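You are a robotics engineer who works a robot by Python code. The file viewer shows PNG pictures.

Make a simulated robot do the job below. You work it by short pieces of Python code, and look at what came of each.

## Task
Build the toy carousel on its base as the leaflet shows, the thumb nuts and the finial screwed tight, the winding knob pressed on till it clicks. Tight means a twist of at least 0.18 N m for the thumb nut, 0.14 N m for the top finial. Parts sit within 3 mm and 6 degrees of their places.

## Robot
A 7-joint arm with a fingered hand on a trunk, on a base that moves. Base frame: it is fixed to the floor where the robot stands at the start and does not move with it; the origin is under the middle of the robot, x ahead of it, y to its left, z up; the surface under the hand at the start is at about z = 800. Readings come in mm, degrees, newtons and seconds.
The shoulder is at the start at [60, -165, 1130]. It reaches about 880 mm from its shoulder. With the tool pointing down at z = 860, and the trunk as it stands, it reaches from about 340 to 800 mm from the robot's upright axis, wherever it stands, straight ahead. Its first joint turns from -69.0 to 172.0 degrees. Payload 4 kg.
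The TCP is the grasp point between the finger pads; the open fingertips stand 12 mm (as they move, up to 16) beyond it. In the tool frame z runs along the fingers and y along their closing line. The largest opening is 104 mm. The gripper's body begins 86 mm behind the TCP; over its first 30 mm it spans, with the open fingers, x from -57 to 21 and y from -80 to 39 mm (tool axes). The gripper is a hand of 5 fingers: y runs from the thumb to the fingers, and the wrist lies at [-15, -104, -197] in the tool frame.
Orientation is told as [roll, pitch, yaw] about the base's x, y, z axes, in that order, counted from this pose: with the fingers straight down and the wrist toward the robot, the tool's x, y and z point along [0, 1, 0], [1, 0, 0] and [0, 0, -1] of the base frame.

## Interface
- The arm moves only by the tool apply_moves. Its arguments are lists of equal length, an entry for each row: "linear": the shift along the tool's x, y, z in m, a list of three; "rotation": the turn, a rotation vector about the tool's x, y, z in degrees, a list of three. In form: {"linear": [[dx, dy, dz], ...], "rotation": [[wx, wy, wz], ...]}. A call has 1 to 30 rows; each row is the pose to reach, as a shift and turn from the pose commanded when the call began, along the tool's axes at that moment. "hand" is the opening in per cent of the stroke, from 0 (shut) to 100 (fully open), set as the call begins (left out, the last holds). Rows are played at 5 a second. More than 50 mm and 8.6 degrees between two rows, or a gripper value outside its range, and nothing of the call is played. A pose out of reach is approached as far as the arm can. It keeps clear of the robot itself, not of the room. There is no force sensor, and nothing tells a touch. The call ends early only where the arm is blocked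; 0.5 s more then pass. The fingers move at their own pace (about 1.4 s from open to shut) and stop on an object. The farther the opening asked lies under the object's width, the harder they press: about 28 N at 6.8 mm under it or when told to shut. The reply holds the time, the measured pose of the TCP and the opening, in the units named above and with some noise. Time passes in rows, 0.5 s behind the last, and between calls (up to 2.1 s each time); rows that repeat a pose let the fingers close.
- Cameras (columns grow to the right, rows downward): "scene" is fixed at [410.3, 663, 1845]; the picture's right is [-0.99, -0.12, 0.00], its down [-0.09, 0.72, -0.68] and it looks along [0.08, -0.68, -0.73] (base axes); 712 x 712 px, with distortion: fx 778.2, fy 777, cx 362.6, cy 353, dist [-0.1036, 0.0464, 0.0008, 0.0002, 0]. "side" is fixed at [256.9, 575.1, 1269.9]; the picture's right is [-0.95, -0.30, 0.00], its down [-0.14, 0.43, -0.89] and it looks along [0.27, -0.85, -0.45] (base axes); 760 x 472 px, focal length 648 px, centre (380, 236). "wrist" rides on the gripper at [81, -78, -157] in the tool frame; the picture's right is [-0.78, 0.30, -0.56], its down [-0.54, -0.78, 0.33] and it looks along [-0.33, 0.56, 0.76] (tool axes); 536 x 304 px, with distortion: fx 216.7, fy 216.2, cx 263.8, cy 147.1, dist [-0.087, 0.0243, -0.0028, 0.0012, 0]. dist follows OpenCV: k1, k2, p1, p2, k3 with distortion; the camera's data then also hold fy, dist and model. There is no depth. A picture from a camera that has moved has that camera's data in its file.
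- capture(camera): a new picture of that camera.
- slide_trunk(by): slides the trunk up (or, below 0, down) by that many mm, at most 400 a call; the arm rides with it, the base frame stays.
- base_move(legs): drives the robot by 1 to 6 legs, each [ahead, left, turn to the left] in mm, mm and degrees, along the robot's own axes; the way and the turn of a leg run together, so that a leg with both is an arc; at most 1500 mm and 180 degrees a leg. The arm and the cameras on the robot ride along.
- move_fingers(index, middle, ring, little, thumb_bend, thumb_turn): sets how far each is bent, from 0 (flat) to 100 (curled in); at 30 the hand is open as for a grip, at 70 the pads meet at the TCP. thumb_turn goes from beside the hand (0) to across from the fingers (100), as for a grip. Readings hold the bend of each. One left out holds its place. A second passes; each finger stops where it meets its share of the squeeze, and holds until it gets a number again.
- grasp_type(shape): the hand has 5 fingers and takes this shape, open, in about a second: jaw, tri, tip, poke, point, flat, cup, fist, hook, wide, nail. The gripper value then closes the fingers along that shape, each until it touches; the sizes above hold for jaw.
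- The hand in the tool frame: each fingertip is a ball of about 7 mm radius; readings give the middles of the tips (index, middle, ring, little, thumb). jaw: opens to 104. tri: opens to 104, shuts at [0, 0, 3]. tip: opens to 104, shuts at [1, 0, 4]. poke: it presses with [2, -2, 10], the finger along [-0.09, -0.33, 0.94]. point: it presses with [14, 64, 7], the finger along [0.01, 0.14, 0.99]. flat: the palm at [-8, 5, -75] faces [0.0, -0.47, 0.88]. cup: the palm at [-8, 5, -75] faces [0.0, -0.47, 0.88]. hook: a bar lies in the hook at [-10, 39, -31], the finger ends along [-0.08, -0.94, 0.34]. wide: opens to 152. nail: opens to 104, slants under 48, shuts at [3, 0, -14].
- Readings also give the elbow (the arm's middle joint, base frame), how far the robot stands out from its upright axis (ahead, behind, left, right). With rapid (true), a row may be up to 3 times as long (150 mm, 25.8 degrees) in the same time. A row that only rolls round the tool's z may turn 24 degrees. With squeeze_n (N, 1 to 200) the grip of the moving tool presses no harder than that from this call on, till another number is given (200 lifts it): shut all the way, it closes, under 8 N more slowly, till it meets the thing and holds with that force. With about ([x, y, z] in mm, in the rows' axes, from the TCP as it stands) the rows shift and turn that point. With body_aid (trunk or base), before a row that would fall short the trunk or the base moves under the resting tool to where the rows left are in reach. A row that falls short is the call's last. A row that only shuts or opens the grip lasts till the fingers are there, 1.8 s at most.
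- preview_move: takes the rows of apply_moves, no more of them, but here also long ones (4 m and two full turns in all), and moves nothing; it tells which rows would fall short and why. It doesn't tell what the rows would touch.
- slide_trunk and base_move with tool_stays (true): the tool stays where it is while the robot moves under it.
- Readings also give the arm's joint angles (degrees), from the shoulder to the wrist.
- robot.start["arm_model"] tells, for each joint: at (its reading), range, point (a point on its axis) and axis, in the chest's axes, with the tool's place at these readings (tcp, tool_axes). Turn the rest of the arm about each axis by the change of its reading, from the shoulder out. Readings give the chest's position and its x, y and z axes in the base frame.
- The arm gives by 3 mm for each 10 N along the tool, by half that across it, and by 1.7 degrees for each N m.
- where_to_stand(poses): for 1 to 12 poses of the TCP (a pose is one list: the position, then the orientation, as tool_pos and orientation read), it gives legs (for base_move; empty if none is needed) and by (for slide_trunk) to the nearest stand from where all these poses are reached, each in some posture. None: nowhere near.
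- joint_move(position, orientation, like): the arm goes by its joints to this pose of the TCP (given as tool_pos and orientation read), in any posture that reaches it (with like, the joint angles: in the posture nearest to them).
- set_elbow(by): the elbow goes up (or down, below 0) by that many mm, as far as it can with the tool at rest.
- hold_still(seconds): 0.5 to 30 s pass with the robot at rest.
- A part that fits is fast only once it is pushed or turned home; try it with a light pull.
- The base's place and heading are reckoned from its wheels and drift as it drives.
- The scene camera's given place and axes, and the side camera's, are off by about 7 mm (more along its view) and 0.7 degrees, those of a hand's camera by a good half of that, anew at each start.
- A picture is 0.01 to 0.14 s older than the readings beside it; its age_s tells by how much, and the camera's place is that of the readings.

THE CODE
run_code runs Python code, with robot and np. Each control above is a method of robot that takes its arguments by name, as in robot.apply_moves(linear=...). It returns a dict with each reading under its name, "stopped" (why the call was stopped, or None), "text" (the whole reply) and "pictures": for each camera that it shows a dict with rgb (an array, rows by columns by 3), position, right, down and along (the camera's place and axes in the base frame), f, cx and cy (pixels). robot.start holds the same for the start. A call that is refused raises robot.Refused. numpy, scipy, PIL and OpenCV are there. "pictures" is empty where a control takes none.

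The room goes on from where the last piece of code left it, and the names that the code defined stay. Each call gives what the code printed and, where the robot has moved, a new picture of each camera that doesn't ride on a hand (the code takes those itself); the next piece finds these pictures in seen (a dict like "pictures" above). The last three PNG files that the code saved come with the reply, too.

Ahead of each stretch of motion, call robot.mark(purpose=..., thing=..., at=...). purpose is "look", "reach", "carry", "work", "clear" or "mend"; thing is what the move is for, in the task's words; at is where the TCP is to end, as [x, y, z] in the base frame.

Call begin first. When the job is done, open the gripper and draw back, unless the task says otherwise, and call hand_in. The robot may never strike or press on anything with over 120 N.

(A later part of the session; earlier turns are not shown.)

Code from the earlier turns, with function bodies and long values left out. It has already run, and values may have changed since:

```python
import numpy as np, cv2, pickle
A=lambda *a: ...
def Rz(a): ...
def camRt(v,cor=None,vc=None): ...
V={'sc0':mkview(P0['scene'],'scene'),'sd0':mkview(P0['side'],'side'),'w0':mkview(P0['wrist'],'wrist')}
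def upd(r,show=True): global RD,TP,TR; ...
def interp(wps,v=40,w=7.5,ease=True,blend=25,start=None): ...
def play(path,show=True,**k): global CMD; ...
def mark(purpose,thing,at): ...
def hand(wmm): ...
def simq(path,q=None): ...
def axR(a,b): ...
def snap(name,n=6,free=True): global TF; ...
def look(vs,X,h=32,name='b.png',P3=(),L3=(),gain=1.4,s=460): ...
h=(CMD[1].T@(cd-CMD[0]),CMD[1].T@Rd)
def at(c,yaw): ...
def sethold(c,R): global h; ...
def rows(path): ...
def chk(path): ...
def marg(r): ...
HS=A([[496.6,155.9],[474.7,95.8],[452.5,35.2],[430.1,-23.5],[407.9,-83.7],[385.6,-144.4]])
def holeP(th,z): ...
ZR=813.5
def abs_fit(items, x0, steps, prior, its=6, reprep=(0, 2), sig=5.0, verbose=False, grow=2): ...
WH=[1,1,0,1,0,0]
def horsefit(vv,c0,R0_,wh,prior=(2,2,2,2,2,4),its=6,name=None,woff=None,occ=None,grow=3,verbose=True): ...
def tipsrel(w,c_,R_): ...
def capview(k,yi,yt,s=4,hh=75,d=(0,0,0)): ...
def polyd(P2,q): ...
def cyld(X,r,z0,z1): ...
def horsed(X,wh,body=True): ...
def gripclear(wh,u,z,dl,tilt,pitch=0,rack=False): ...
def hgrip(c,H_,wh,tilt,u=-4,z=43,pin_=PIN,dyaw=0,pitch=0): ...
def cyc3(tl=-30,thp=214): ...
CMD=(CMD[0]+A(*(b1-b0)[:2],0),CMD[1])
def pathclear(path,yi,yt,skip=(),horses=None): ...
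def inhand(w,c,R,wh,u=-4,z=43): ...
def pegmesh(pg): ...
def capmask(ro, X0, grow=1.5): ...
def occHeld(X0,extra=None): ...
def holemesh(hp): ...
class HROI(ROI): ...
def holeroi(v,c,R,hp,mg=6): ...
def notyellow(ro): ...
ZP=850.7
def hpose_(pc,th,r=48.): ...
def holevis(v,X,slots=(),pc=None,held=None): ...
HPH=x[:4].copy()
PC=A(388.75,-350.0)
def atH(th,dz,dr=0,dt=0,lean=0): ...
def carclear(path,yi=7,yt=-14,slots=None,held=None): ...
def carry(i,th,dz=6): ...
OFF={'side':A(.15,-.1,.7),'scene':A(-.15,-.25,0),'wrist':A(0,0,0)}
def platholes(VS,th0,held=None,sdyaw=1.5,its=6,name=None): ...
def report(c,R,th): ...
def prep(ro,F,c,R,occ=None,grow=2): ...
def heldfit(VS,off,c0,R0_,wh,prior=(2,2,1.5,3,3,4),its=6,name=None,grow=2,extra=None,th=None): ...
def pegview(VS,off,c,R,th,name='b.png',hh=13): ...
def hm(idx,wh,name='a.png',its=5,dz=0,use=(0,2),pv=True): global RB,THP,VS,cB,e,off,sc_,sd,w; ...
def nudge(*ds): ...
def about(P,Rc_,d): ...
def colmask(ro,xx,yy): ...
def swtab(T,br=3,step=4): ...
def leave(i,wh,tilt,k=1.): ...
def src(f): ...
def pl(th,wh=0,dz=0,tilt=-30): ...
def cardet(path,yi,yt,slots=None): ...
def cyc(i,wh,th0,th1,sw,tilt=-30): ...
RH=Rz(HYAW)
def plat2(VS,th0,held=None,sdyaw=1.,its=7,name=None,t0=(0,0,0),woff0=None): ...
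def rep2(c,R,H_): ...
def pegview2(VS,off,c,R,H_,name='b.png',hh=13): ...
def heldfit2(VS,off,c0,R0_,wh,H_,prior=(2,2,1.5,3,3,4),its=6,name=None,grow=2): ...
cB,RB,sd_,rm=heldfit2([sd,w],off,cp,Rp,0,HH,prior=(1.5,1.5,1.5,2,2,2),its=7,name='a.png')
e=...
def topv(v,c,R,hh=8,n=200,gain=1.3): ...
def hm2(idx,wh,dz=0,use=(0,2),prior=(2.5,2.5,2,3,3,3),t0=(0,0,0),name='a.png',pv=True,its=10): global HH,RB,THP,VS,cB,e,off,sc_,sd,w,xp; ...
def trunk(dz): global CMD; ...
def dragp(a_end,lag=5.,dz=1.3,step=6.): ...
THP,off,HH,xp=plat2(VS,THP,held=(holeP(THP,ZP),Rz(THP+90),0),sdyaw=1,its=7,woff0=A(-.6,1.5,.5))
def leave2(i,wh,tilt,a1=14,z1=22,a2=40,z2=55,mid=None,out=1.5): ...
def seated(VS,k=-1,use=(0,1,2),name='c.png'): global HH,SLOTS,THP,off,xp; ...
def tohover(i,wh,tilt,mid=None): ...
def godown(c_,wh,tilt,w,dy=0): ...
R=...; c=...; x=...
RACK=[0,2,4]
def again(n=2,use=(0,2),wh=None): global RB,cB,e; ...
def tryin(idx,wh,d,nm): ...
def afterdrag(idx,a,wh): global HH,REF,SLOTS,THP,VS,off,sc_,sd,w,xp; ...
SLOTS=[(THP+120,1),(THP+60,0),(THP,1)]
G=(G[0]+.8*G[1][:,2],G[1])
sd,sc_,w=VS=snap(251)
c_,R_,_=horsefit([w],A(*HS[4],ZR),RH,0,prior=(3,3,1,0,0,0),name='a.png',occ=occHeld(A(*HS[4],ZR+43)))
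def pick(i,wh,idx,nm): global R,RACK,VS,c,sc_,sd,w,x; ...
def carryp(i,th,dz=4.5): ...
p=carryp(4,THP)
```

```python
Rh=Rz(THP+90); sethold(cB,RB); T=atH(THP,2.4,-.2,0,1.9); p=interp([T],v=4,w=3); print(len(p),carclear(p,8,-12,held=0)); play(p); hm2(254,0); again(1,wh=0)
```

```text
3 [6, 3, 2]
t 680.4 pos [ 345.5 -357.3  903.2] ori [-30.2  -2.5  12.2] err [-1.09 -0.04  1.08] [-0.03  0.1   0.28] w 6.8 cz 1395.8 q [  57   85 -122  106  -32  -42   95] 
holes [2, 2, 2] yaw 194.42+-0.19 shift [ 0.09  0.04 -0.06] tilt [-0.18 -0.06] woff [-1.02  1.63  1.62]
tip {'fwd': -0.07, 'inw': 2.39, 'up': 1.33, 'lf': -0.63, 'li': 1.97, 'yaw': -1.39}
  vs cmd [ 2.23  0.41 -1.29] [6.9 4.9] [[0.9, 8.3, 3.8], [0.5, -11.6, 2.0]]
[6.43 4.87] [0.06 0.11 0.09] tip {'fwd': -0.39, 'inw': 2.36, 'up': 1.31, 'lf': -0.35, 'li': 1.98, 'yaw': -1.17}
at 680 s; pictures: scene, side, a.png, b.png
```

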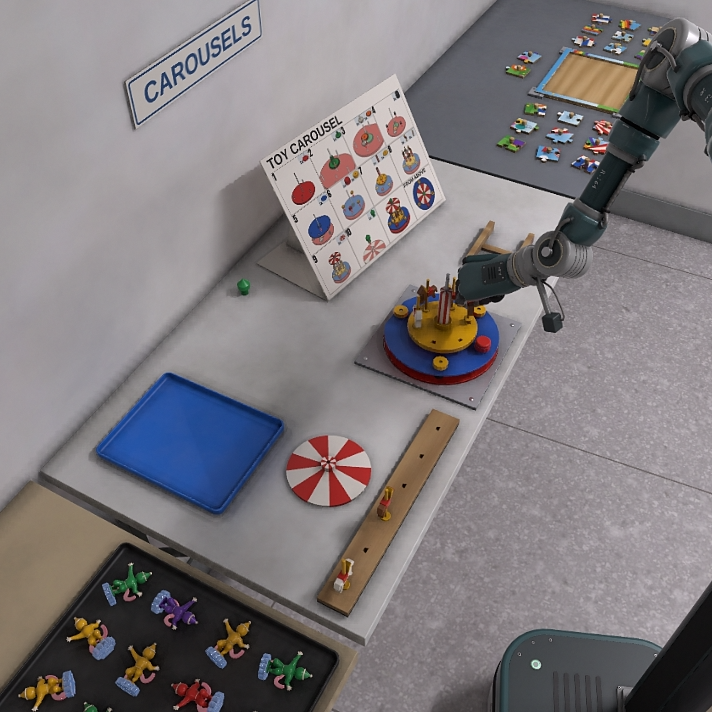

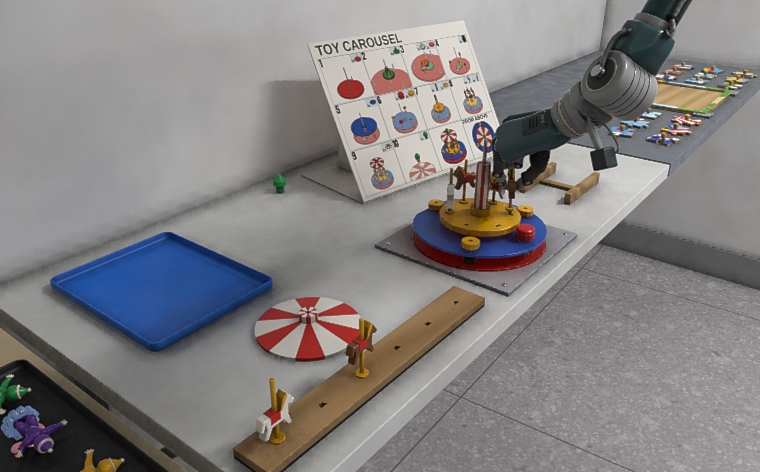

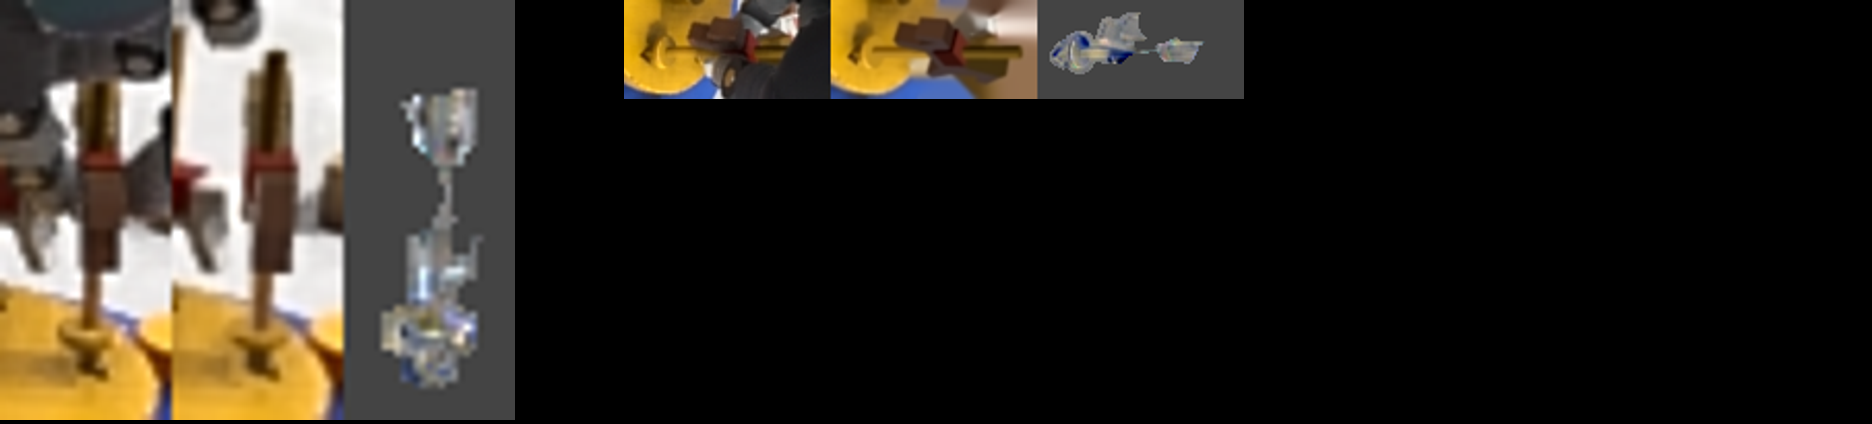

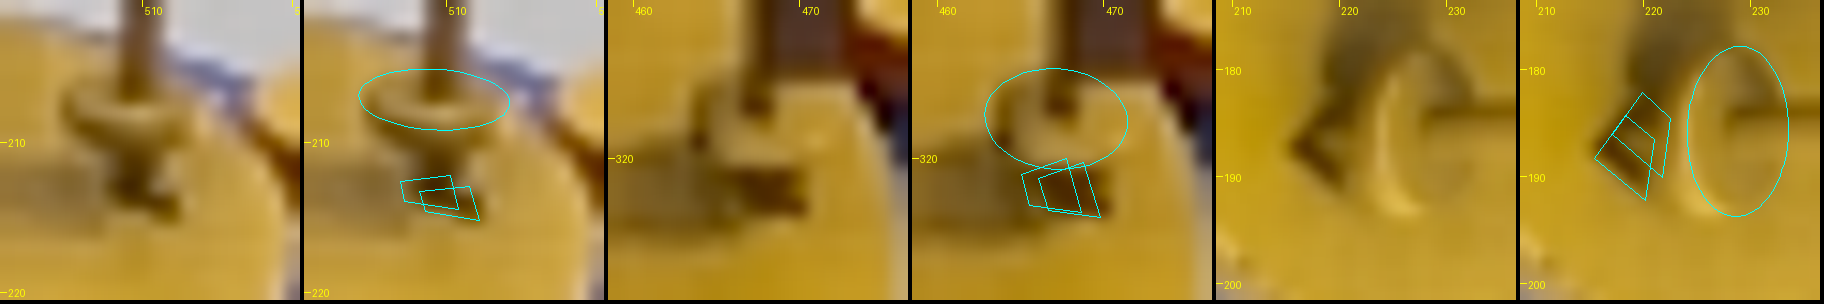

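```python
def tryin(idx,wh,d,nm):
    sethold(cB,RB); nudge(d,d); hm2(idx,wh)
    if abs(e['fwd']-.2)<.7 and -.2<e['inw']<.75 and abs(e['yaw'])<3.5:
        sethold(cB,RB); mark('work',nm,CMD[0]+A(0,0,-10.5)); trunk(-(e['up']+2.4)); hm2(idx+1,wh)
tryin(255,0,(.4,-1.7,.4),'brown horse'); print(RD['joint angles'])
```

```text
t 680.9 pos [ 344.3 -358.1  904.5] ori [-30.2  -2.5  12.1] err [-0.74 -0.04  1.98] [-0.03  0.1   0.18] w 6.8 cz 1395.8 q [  57   85 -122  106  -32  -42   95] 
holes [2, 2, 2] yaw 194.48+-0.15 shift [ 0.18  0.07 -0.35] tilt [-0.48 -0.69] woff [-0.1   1.44  1.11]
tip {'fwd': 1.39, 'inw': 0.7, 'up': 1.93, 'lf': -0.63, 'li': 2.48, 'yaw': -1.33}
  vs cmd [ 0.51 -1.41 -0.45] [5.7 4.8] [[0.9, 8.3, 3.8], [0.5, -11.6, 2.0]]
[56.9, 85.0, -122.5, 105.6, -31.9, -41.9, 95.2]
at 681 s; pictures: scene, side, a.png, b.png
```

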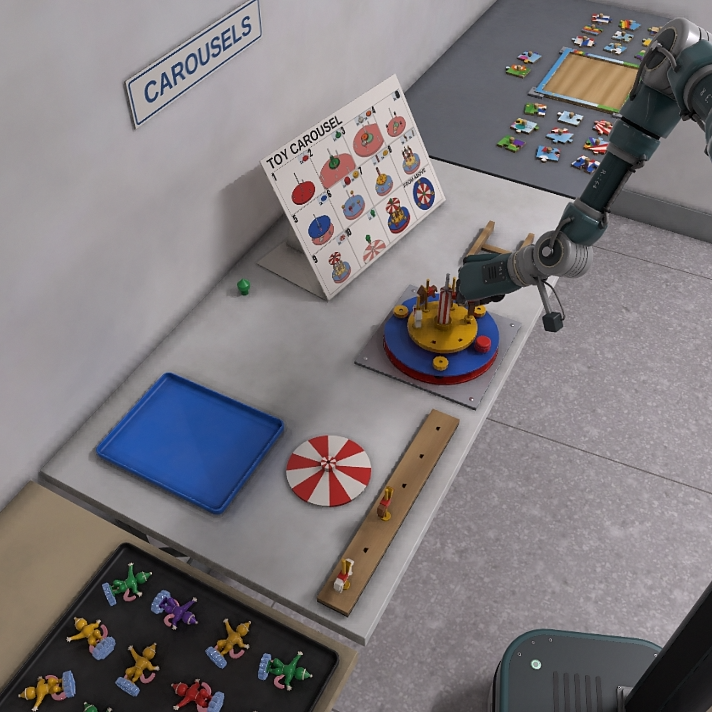

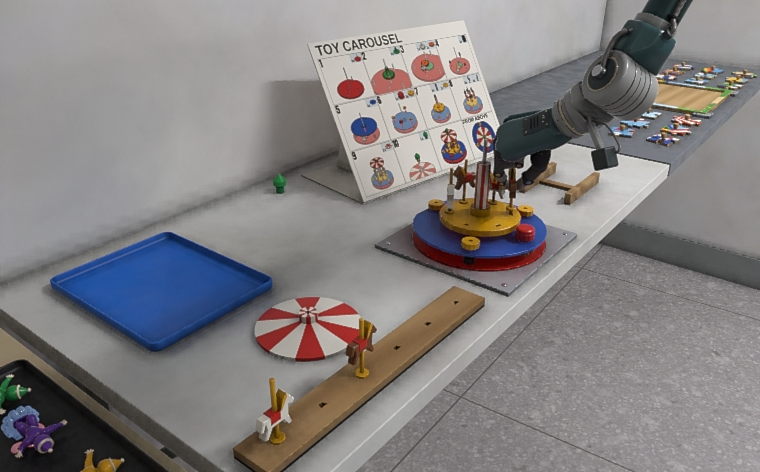

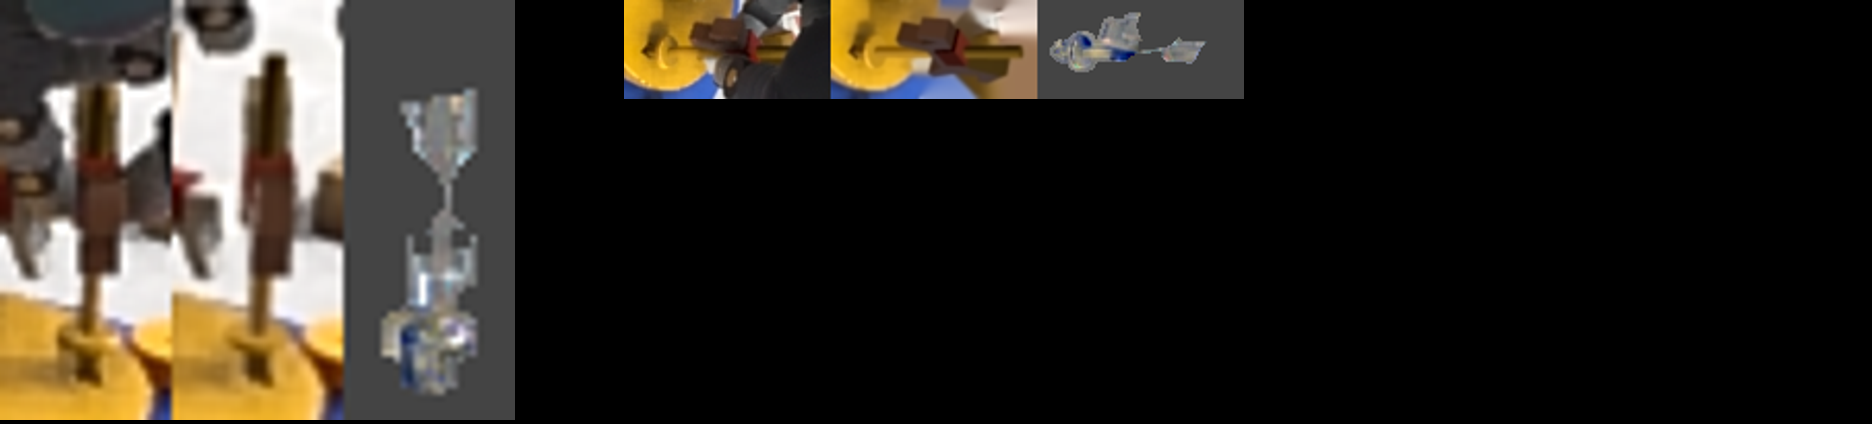

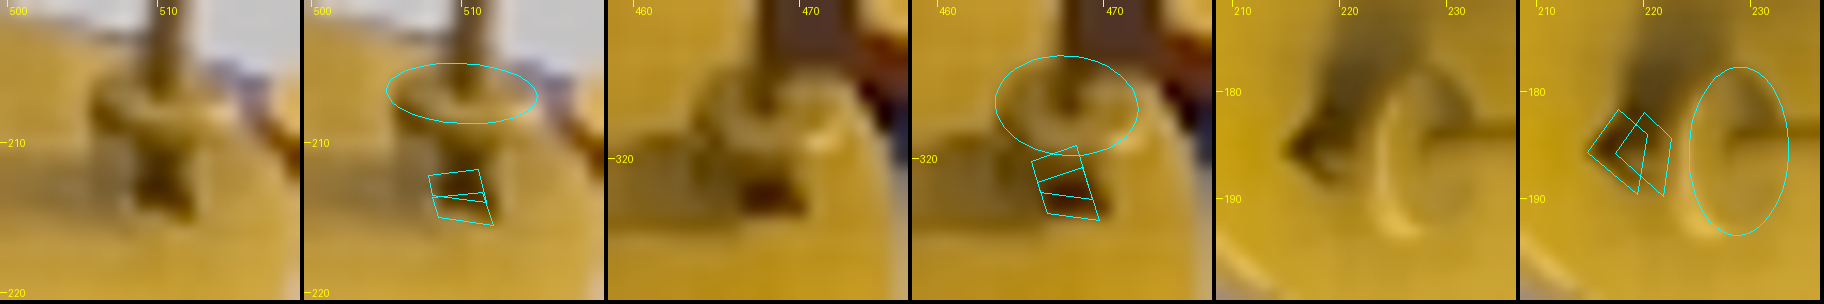

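```python
def plat3(VS,fix,held=None,its=6,name=None,woff0=A(-.4,1.7,1.1),tight=True):
    pc0=A(*PC,ZP); items=[]; F=holemesh(HPH); nv=len(VS); cnt=[]; th0=fix[0]
    x0=np.r_[th0,np.concatenate([OFF[v['cam']] if v['cam']!='wrist' else woff0 for v in VS]),fix[1:]]
    def pp_(x,j,n_):
        Rt=axR(-x[-2],x[-3]); c,R=hpose_(A(0,0,0),x[0]+60*j); return pc0+(x[1+3*n_:4+3*n_] if n_ is not None else 0)+A(x[-5],x[-4],x[-1])+Rt@c,Rt@R
    for n_,v in enumerate(VS):
        k=0
        for j in range(6):
            if any(abs((th0+60*j-s_[0]+180)%360-180)<25 for s_ in SLOTS): continue
            fn=lambda x,j=j,n_=n_:(F,*pp_(x,j,n_)); _,c,R=fn(x0)
            if (j or held is None or held[0][2]-ZP>16) and holevis(v,c,SLOTS,held=held) and (camRt(v)[0].T@(c-camRt(v)[1]))[2]>40:
                ro=holeroi(v,c,R,HPH)
                if ro is not None and notyellow(ro).mean()<.4: items.append((ro,fn,[0,1+3*n_,2+3*n_,3+3*n_]+list(range(3*nv+1,3*nv+6)),notyellow)); k+=1
        cnt.append(k)
    sp=np.r_[.03,np.concatenate([[1.,1.,.8] if v['cam']=='wrist' else [.1,.1,.1] for v in VS]),.03,.03,.02,.02,.02]
    x,sd_,rm=abs_fit(items,x0,np.r_[.35,np.full(3*nv+2,.3),.4,.4,.3],(x0,sp),its=its,reprep=(0,2,4),grow=2)
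    off={v['cam']:x[1+3*n_:4+3*n_] for n_,v in enumerate(VS)}
    print('holes',cnt,'woff',np.round(off['wrist'],2),np.round(sd_[-8:-5],2)); return x[0],off,pp_(x,0,None),x
FIX=np.r_[194.05,-.25,-.1,0,0,0.05]
def hm3(idx,wh,use=(0,2),prior=(2.5,2.5,2,3,3,4),name='a.png'):
    global VS,sd,sc_,w,THP,off,cB,RB,e,HH,xp
    VS=snap(idx) if 'w%s'%idx not in V else [V[k+str(idx)] for k in ('sd','sc','w')]; sd,sc_,w=VS; cp=CMD[0]+CMD[1]@h[0]; Rp=CMD[1]@h[1]
    THP,off,HH,xp=plat3(VS,FIX,held=(cp,Rp,wh)); c,R=cp,Rp
    for g in (3,2,2): c,R,sd_,rm=heldfit2([VS[k] for k in use],off,c,R,wh,HH,prior=prior,its=6,grow=g,name=name)
    cB,RB=c,R; e=rep2(cB,RB,HH); print('  vs cmd',np.round(cB-cp,2),np.round(rm,1),w['tips'][[0,4]].tolist()); pegview2(VS,off,cB,RB,HH)
hm3(255,0)
```

```text
holes [2, 2, 2] woff [-1.21  2.23  2.36] [0.23 0.13 0.22]
tip {'fwd': 1.45, 'inw': 1.09, 'up': 0.84, 'lf': -0.3, 'li': 1.95, 'yaw': -1.02}
  vs cmd [ 0.39 -1.14 -0.6 ] [6.2 4.8] [[0.9, 8.3, 3.8], [0.5, -11.6, 2.0]]
at 681 s; pictures: a.png, b.png
```

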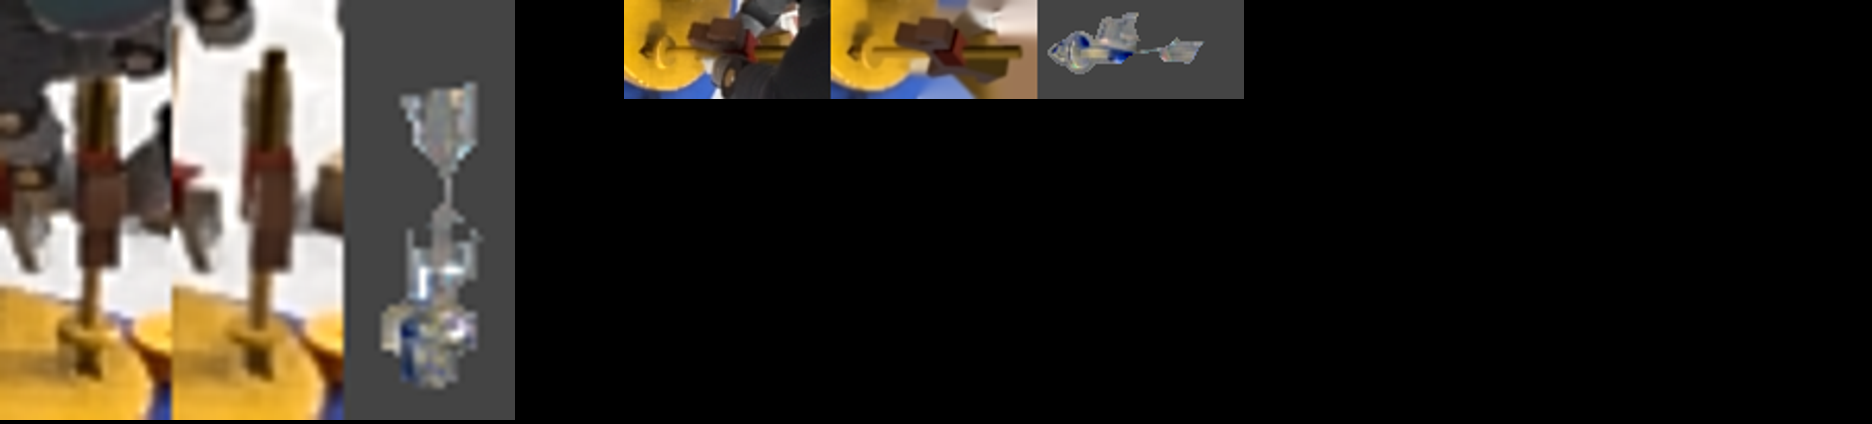

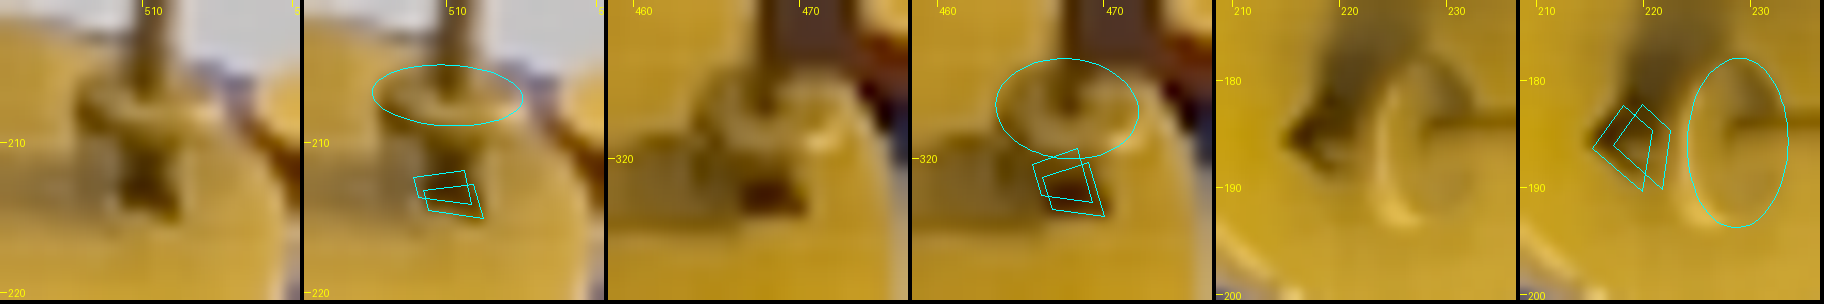

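```python
def tryin(idx,wh,d,nm):
    sethold(cB,RB); nudge(d,d,d); hm3(idx,wh)
    if abs(e['fwd']-.3)<.7 and -.2<e['inw']<.75 and abs(e['yaw'])<3.5:
        sethold(cB,RB); mark('work',nm,CMD[0]+A(0,0,-10.5)); trunk(-(max(e['up'],1.3)+2.4)); hm2(idx+1,wh)
tryin(256,0,(-.9,-.5,.2),'brown horse'); print(RD['joint angles'])
```

```text
t 681.6 pos [ 343.2 -356.4  904. ] ori [-30.2  -2.5  12.1] err [-1.13  0.91  1.28] [-0.03  0.1   0.18] w 6.8 cz 1395.8 q [  57   85 -122  106  -32  -42   95] 
holes [2, 2, 2] woff [-0.21  1.56  1.1 ] [0.36 0.18 0.34]
tip {'fwd': 0.59, 'inw': 0.44, 'up': 1.35, 'lf': -0.32, 'li': 1.98, 'yaw': -0.76}
  vs cmd [-0.12 -0.08  0.31] [4.9 4.9] [[0.9, 8.3, 3.8], [0.5, -11.6, 2.0]]
t 682.4 pos [ 342.9 -357.1  899. ] ori [-30.1  -2.6  12. ] err [-1.43  0.21  0.04] [0.09 0.02 0.08] w 6.8 cz 1393.8 q [  57   85 -123  105  -32  -42   96] 
holes [2, 2, 2] yaw 194.36+-0.17 shift [ 0.06 -0.02  0.02] tilt [-0.32 -0.05] woff [0.23 2.18 1.44]
tip {'fwd': 0.58, 'inw': 0.13, 'up': -3.06, 'lf': 0.09, 'li': 1.23, 'yaw': -1.22}
  vs cmd [-0.06 -0.32 -0.96] [5.7 4.7] [[0.9, 8.3, 3.8], [0.5, -11.6, 2.0]]
[57.0, 84.6, -123.2, 105.3, -32.3, -42.2, 95.9]
at 682 s; pictures: scene, side, a.png, b.png
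```

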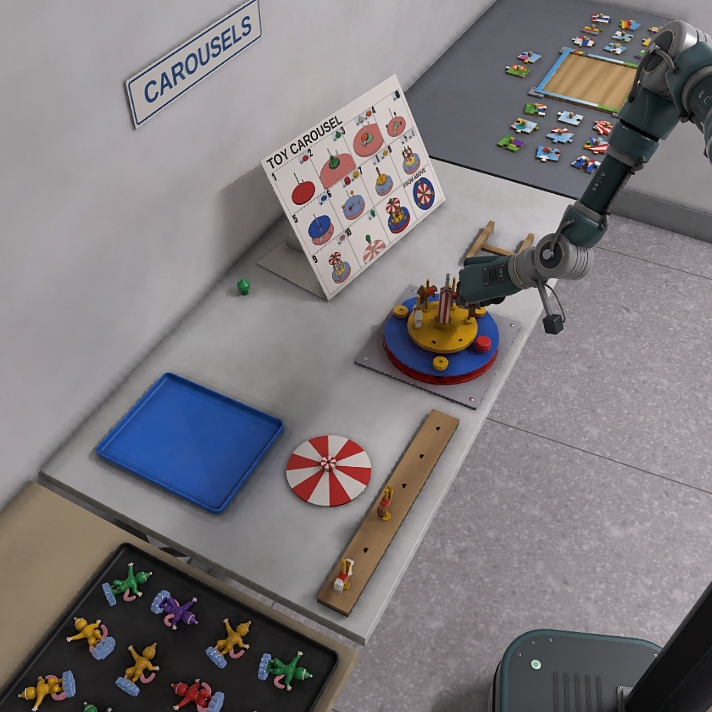

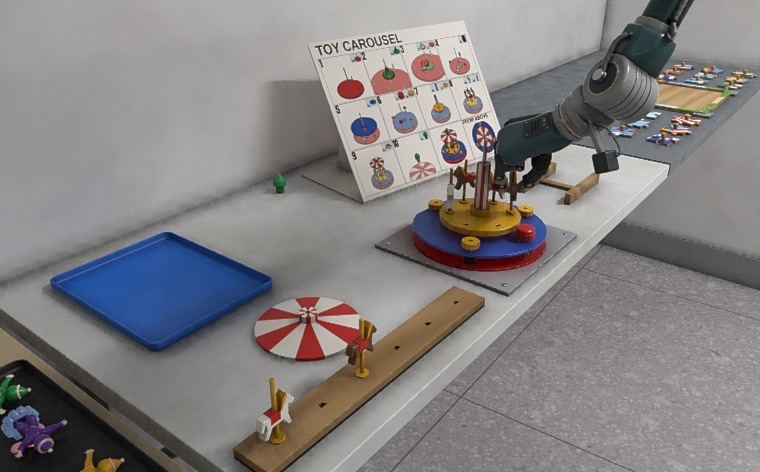

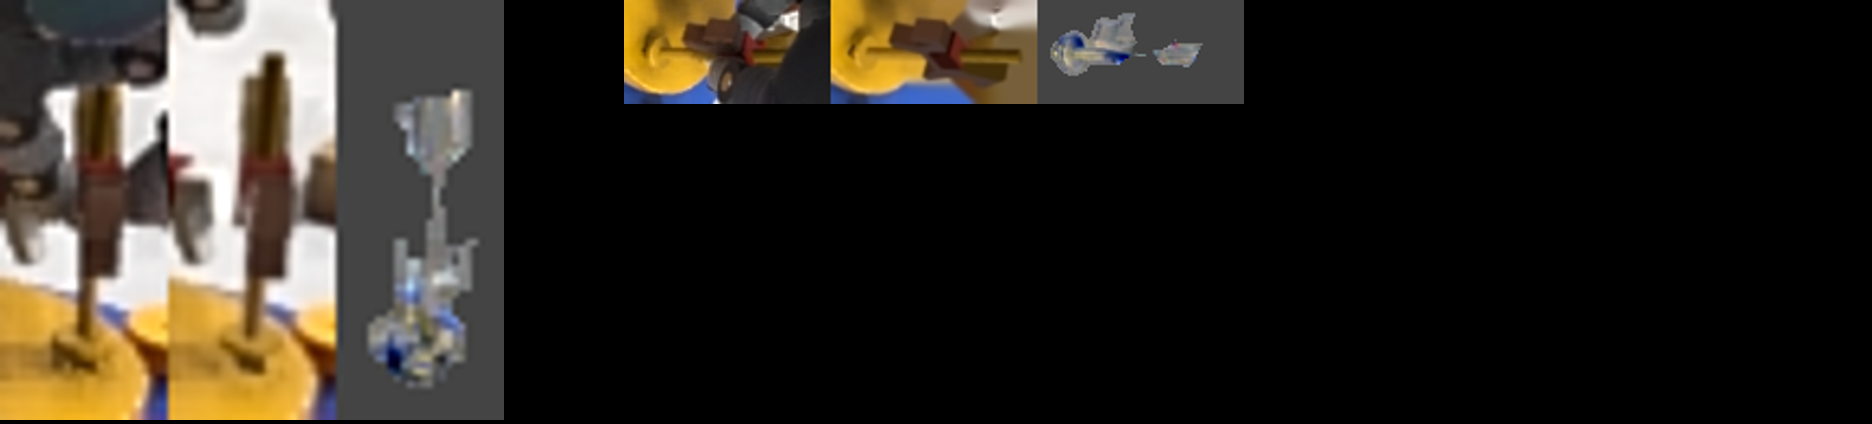

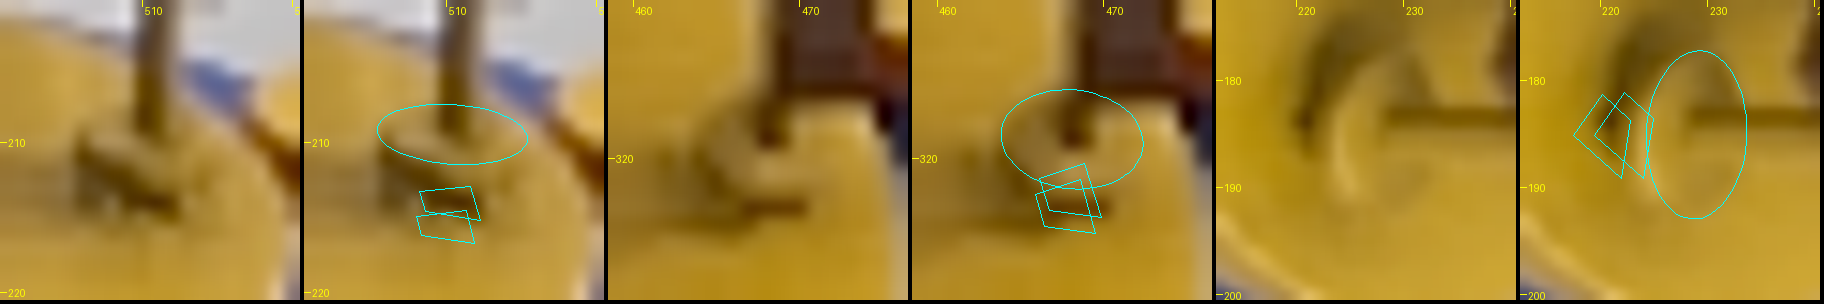

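```python
sethold(cB,RB); p=[atH(THP,-4.2,0,.5,.8),atH(THP,-6.5,0,.5,.4),atH(THP,-8.8,0,.5,.3)]; chk(p); play(p+[p[-1]]); hm2(258,0,dz=-1)
for a in (56,60,63): p=dragp(a,lag=5,dz=.6); print(a,len(p),marg(simq(p)),robot.preview_move(**rows(p))['text'][:100],carclear(p,8,-12,slots=[]))
```

```text
t 683.4 pos [ 341.8 -357.2  894.6] ori [-30.1  -2.9  12.9] err [-1.66  0.12  1.1 ] [ 0.04  0.33 -0.24] w 6.8 cz 1393.8 q [  56   84 -123  104  -35  -42   98] 
holes [2, 2, 2] yaw 194.31+-0.21 shift [-0.11  0.07 -0.18] tilt [ 0.24 -0.39] woff [-0.51  1.72  0.77]
tip {'fwd': -0.83, 'inw': 0.02, 'up': -7.84, 'lf': 0.89, 'li': 0.65, 'yaw': -1.25}
  vs cmd [-0.34  1.29  0.9 ] [5.7 4.6] [[0.9, 8.3, 3.8], [0.5, -11.6, 2.0]]
56 16 (array([97, 61,  1, 41, 23, 69,  0]), np.float64(0.04), array([  73,   77, -146,   69, -141,  -45,  171])) every row is in reach
fingertips at the last pose, as now bent (base frame): [[373.0, -385.0, 892.0] [10, 9, 8, 8, 8, 8, 8, 8, 8, 8, 8, 8, 8, 8, 9, 10]
60 16 (array([97, 61,  3, 41, 21, 66,  2]), np.float64(6.2), array([  70,   76, -144,   66, -143,  -49,  170])) every row is in reach
fingertips at the last pose, as now bent (base frame): [[375.0, -386.0, 892.0] [10, 9, 8, 8, 8, 8, 8, 8, 8, 8, 8, 8, 8, 8, 9, 10]
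63 17 (array([97, 61,  2, 41, 19, 63,  0]), np.float64(4.59), array([  70,   74, -145,   63, -145,  -52,  172])) every row is in reach
fingertips at the last pose, as now bent (base frame): [[377.0, -386.0, 892.0] [10, 9, 8, 8, 8, 8, 8, 8, 8, 8, 8, 8, 8, 8, 8, 9, 10]
at 683 s; pictures: scene, side, a.png, b.png
```

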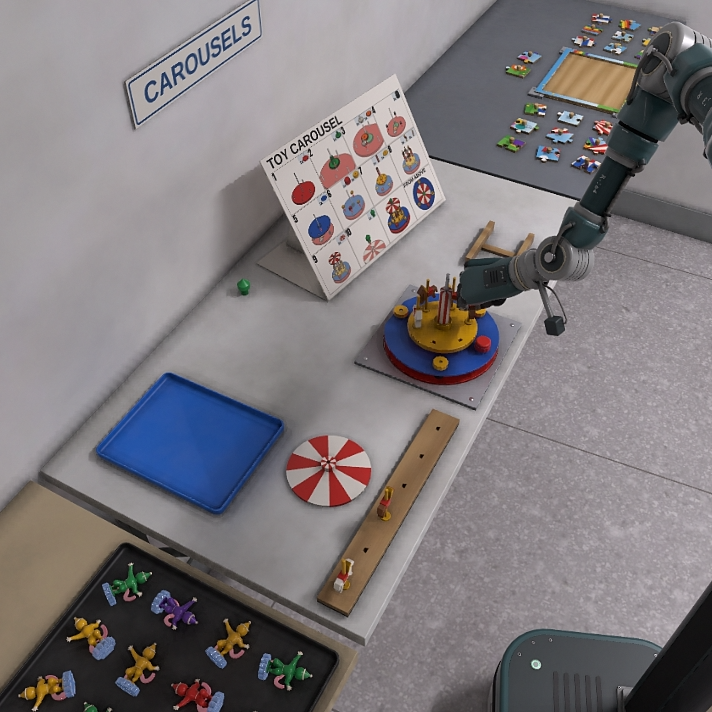

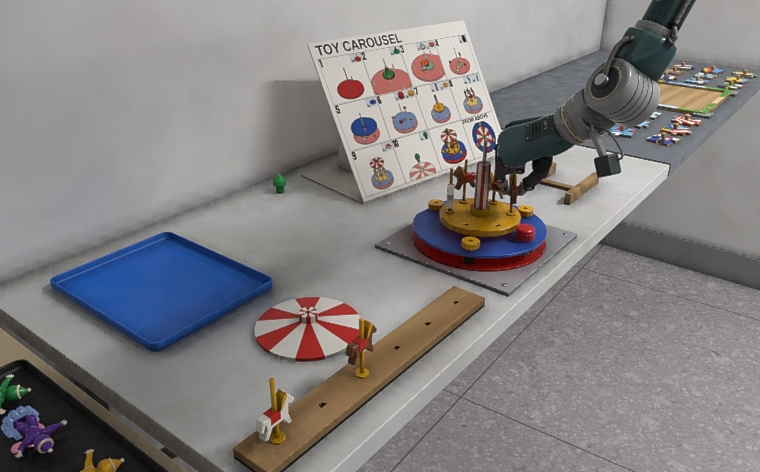

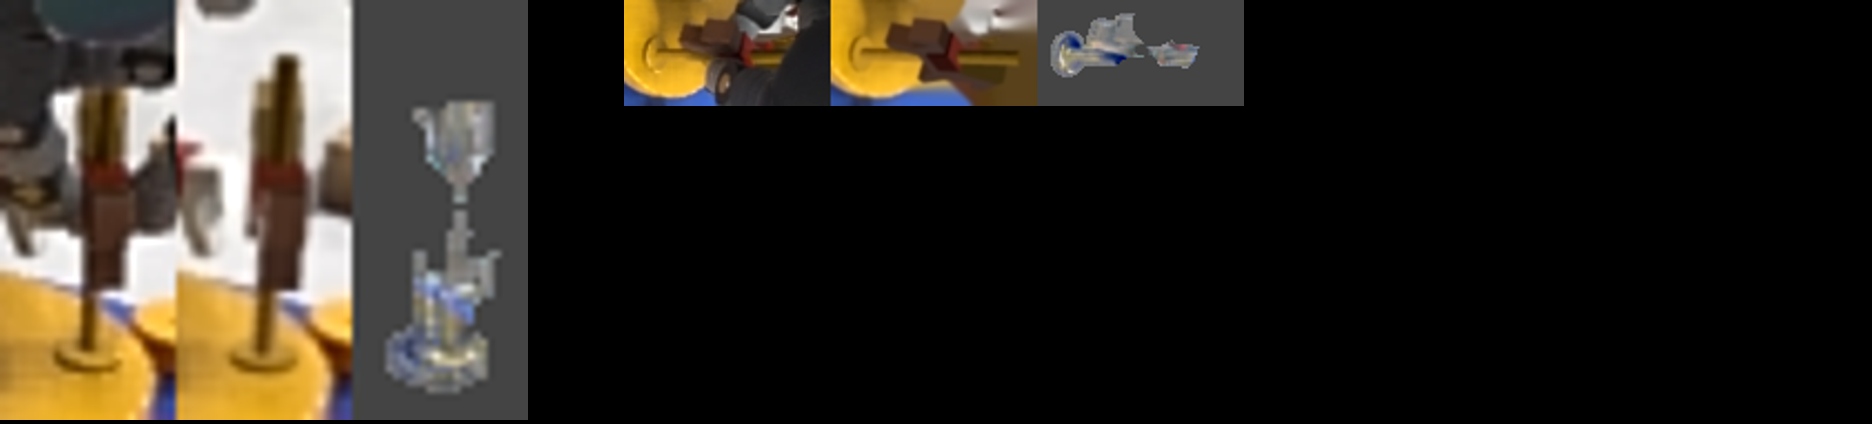

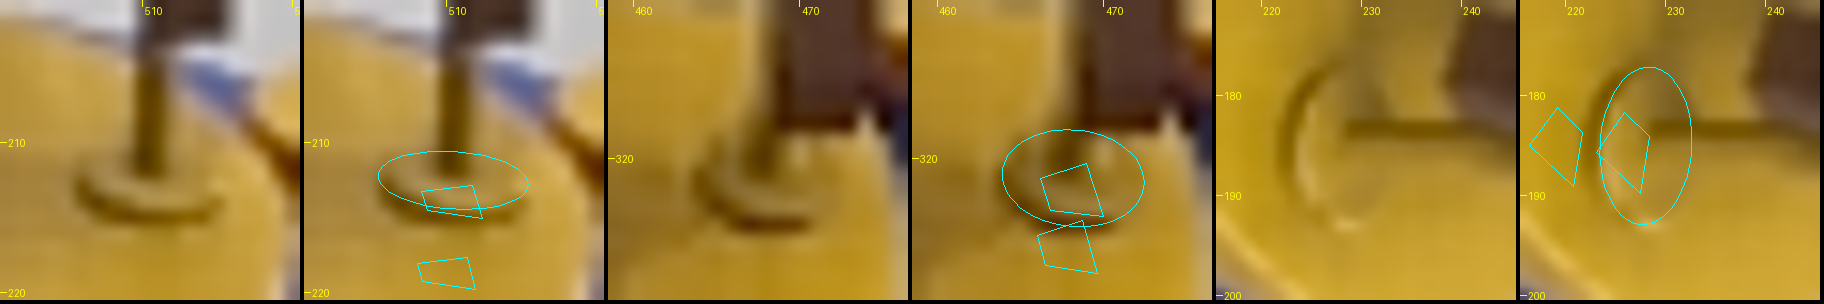

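```python
p=dragp(62,lag=5,dz=.2); chk(p); mark('work','platform',p[-1][0]); play(p)
afterdrag(259,58.5,0); print(SLOTS)
```

```text
t 687.3 pos [ 373.  -394.   894.3] ori [-30.6  -3.1  74.8] err [-1.86  0.32  0.9 ] [-0.21 -0.34 -0.37] w 7.8 cz 1393.7 q [  73   76 -146   66 -146  -50  172] 
holes [2, 2, 2] yaw 248.47+-0.19 shift [-0.25  0.11 -0.38] tilt [ 0.74 -0.83] woff [-0.29  1.07  1.48]
holes [2, 2, 2] yaw 248.55+-0.16 shift [-0.26  0.01 -0.44] tilt [ 0.56 -0.85] woff [0.28 1.65 1.11]
tip {'fwd': -1.76, 'inw': -3.39, 'up': -8.08, 'lf': 5.99, 'li': 6.96, 'yaw': 11.85}
[np.float64(4.627600447008384)] [[2.1, 6.2, 3.7], [0.9, -8.0, 1.8]]
[(np.float64(428.25007480087254), 1), (np.float64(368.25007480087254), 0), (np.float64(308.25007480087254), 1), (np.float64(248.55347140380744), 0)]
at 687 s; pictures: scene, side, c.png, b.png
```

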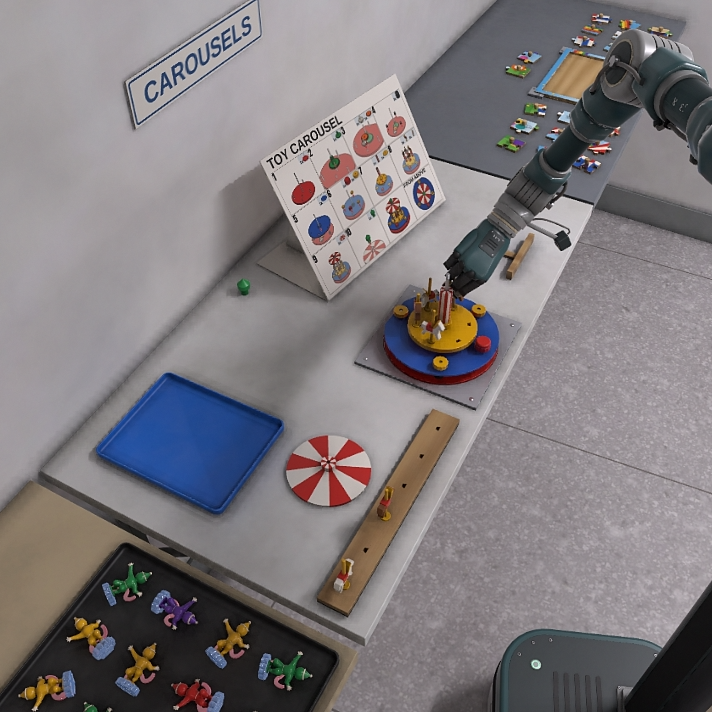

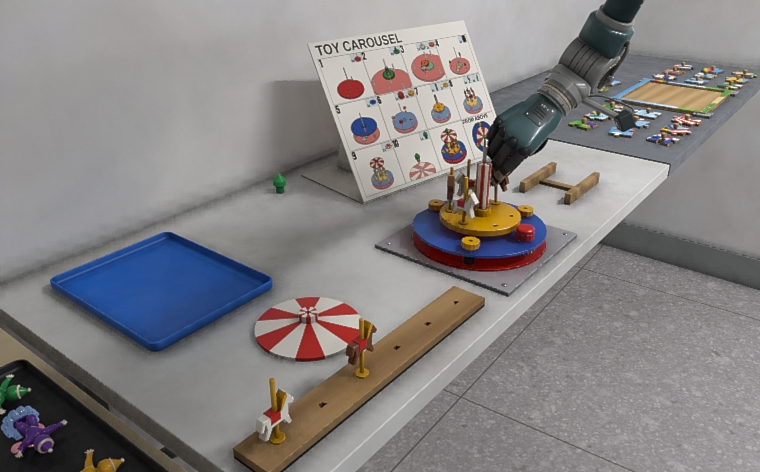

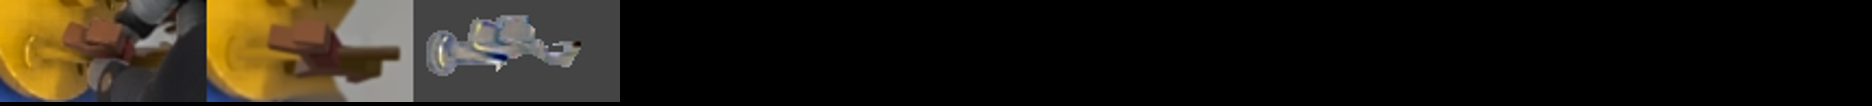

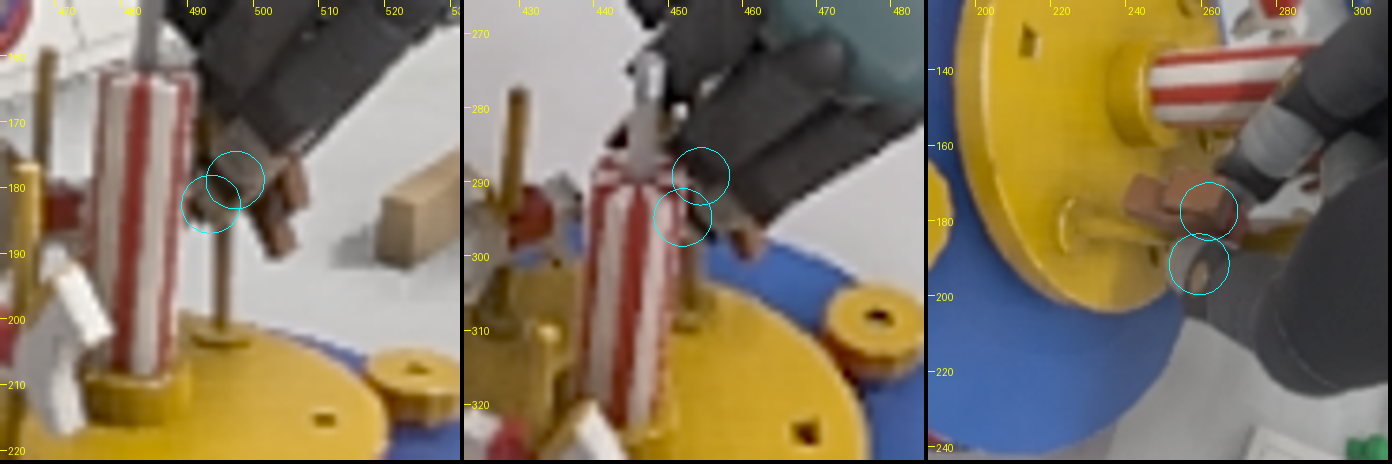

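```python
SLOTS=[(THP+180,1),(THP+120,0),(THP+60,1),(THP,0)]
o1,p,G=leave2(0,1,-30,14,20,36,45,out=0); print(len(p),carclear([o1]+p,17,-18.2)); print(marg(simq([o1]+p))); chk([o1]+p)
mark('clear','brown horse',p[4][0]); play([o1,o1]+p[:5],hand=hand(20)); VS=snap(260); e=seated(VS); REF={'side':V['sd260'],'scene':V['sc260']}; xp260=xp.copy()
look(VS,A(*PC,885),75)
if e['up']<-6.5 and np.hypot(e['lf'],e['li'])<3:
    p,G=tohover(0,1,-30); print(carclear(p,19.5,-20.7)); chk(p); mark('reach','white horse',G[0]); play(p,hand=hand(25))
    sd,sc_,w=VS=snap(261)
    c_,R_,_=horsefit([w],A(*HS[0],ZR),RH,1,prior=(3,3,1,0,0,0),name='a.png'); print(np.round(w['T'][0]-CMD[0],2))
```

```text
23 [1, 4, 6, 6, 7, 13, 18, 40, 65, 79, 97, 119, 139, 146, 118, 89, 61, 43, 48, 65, 38, 29, 12, 12]
(array([82, 13,  1, 16, 19, 12,  0]), np.float64(1.86), array([  56,  -10, -107,   50,   32,  -93,   90]))
t 690.2 pos [ 346.  -380.6  940.4] ori [-29.9  -3.   39.5] err [-1.3  -0.22  1.65] [0.11 0.36 0.24] w 20.0 cz 1394.6 q [  90   98 -145   99 -105  -13  141] 
holes [2, 2, 2] yaw 188.02+-0.20 shift [-0.34 -0.19 -0.16] tilt [ 0.06 -0.02] woff [1.03 1.42 0.06]
tip {'fwd': -0.34, 'inw': 1.55, 'up': -6.94, 'lf': 0.12, 'li': -0.85, 'yaw': 1.45}
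[11, 26, 52, 72, 86, 110, 130, 153, 128, 98, 68, 46, 46, 66, 41, 30, 14, 14]
t 694.6 pos [505.2 170.4 871.3] ori [-30.4   0.1 -21.1] err [-0.49 -1.25  1.46] [-0.34  0.24 -0.2 ] w 24.8 cz 1390.7 q [ 50  -8 -95  52  19 -97  85] 
horse [496.03 156.89 813.01] lean [0. 0.] yaw -110.9 sd [0.03 0.2  0.15 0.   0.   0.  ]  [4.4]
[-0.34 -0.47  0.62]
at 695 s; pictures: scene, side, c.png, b.png, a.png
```

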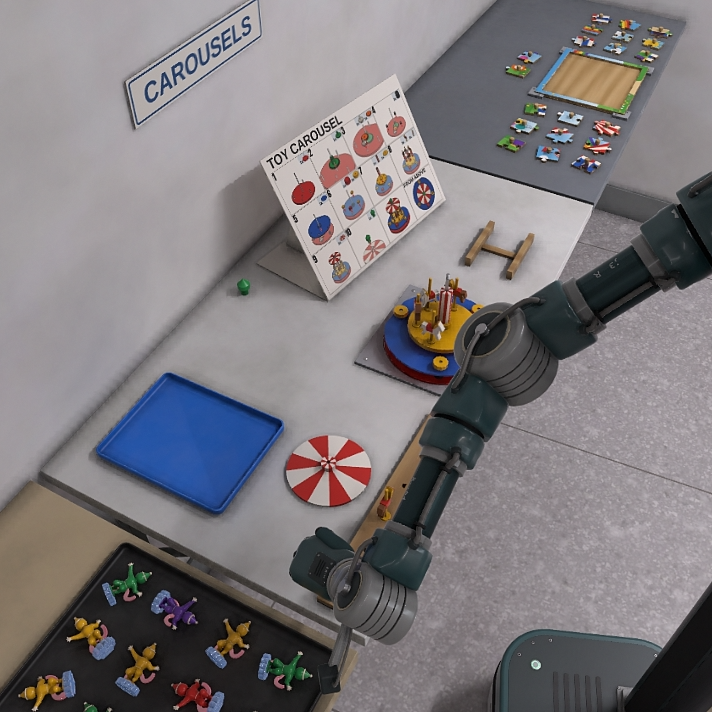

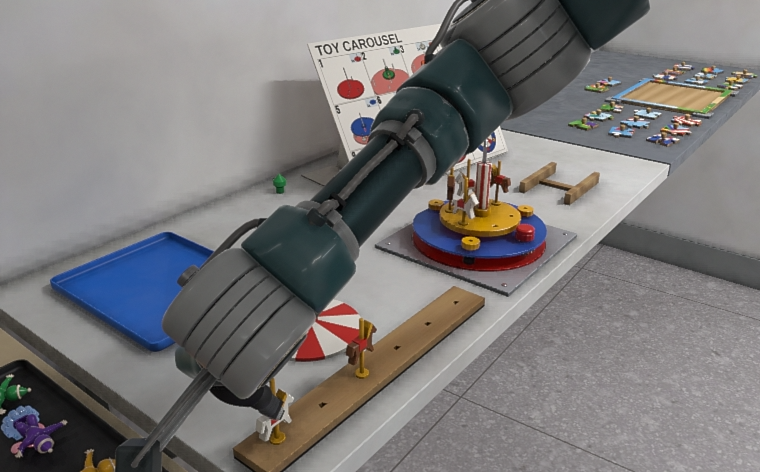

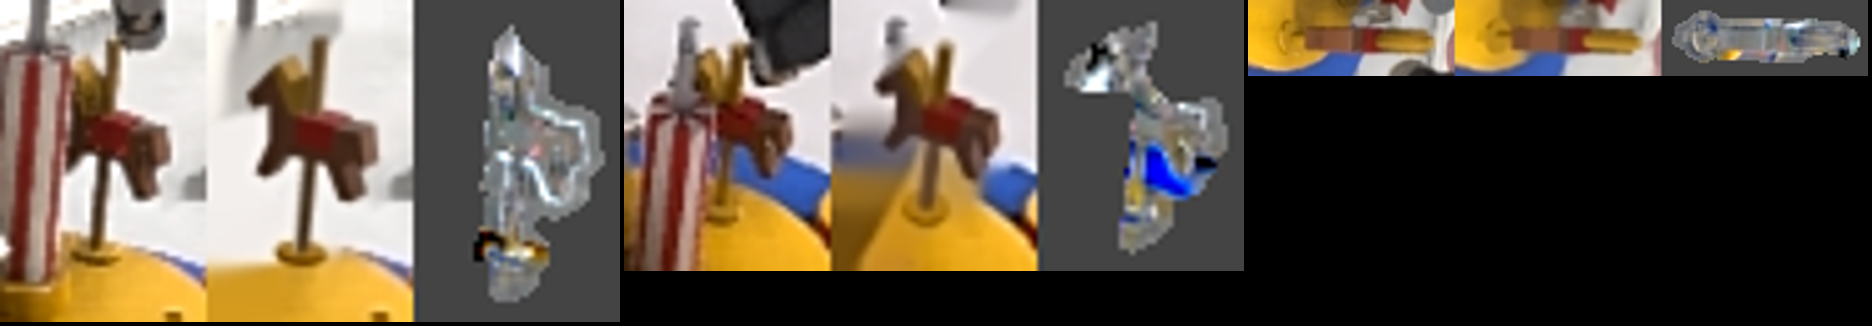

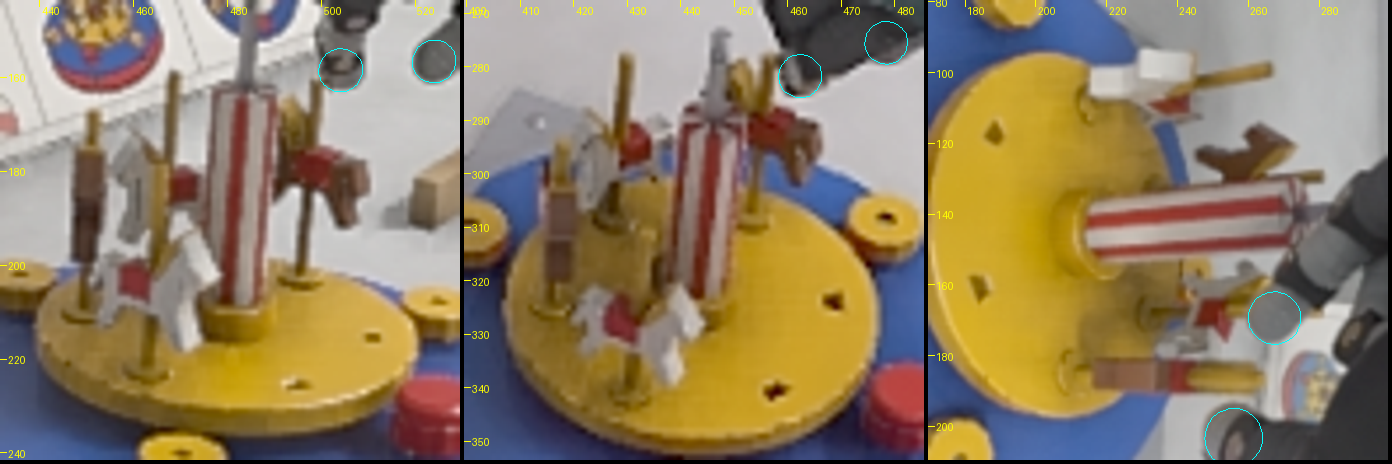

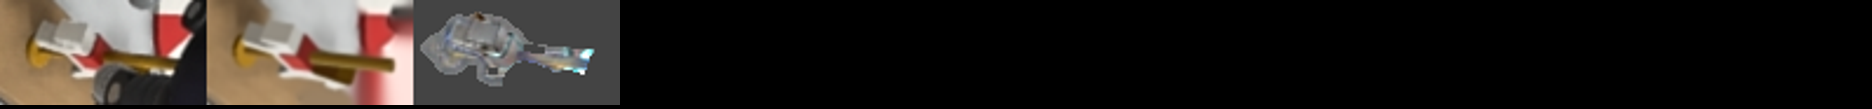

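```python
REF['side']=V['sd261']
G,p=godown(c_,1,-30,w,dy=-.5); G=(G[0]+.5*G[1][:,2],G[1]); p[-1]=G; print(pathclear(p,19.5,-20.7)); chk(p)
play(p); sd,sc_,w=VS=snap(262)
c_,R_,_=horsefit([w],A(*HS[0],ZR),RH,1,prior=(3,3,1,0,0,0),name='a.png',occ=occHeld(A(*HS[0],ZR+31))); print(inhand(w,c_,R_,1))
```

```text
2.5
t 695.7 pos [501.2 160.2 847.7] ori [-30.5   0.  -21. ] err [ 0.63 -0.31  2.22] [-0.47  0.18 -0.1 ] w 24.8 cz 1391.6 q [ 48  -8 -96  50  18 -94  85] 
horse [494.74 156.31 812.25] lean [0. 0.] yaw -110.9 sd [0.05 0.2  0.14 0.   0.   0.  ]  [3.9]
[-0.1 -4.1  3.4]
at 696 s; pictures: scene, side, a.png
```

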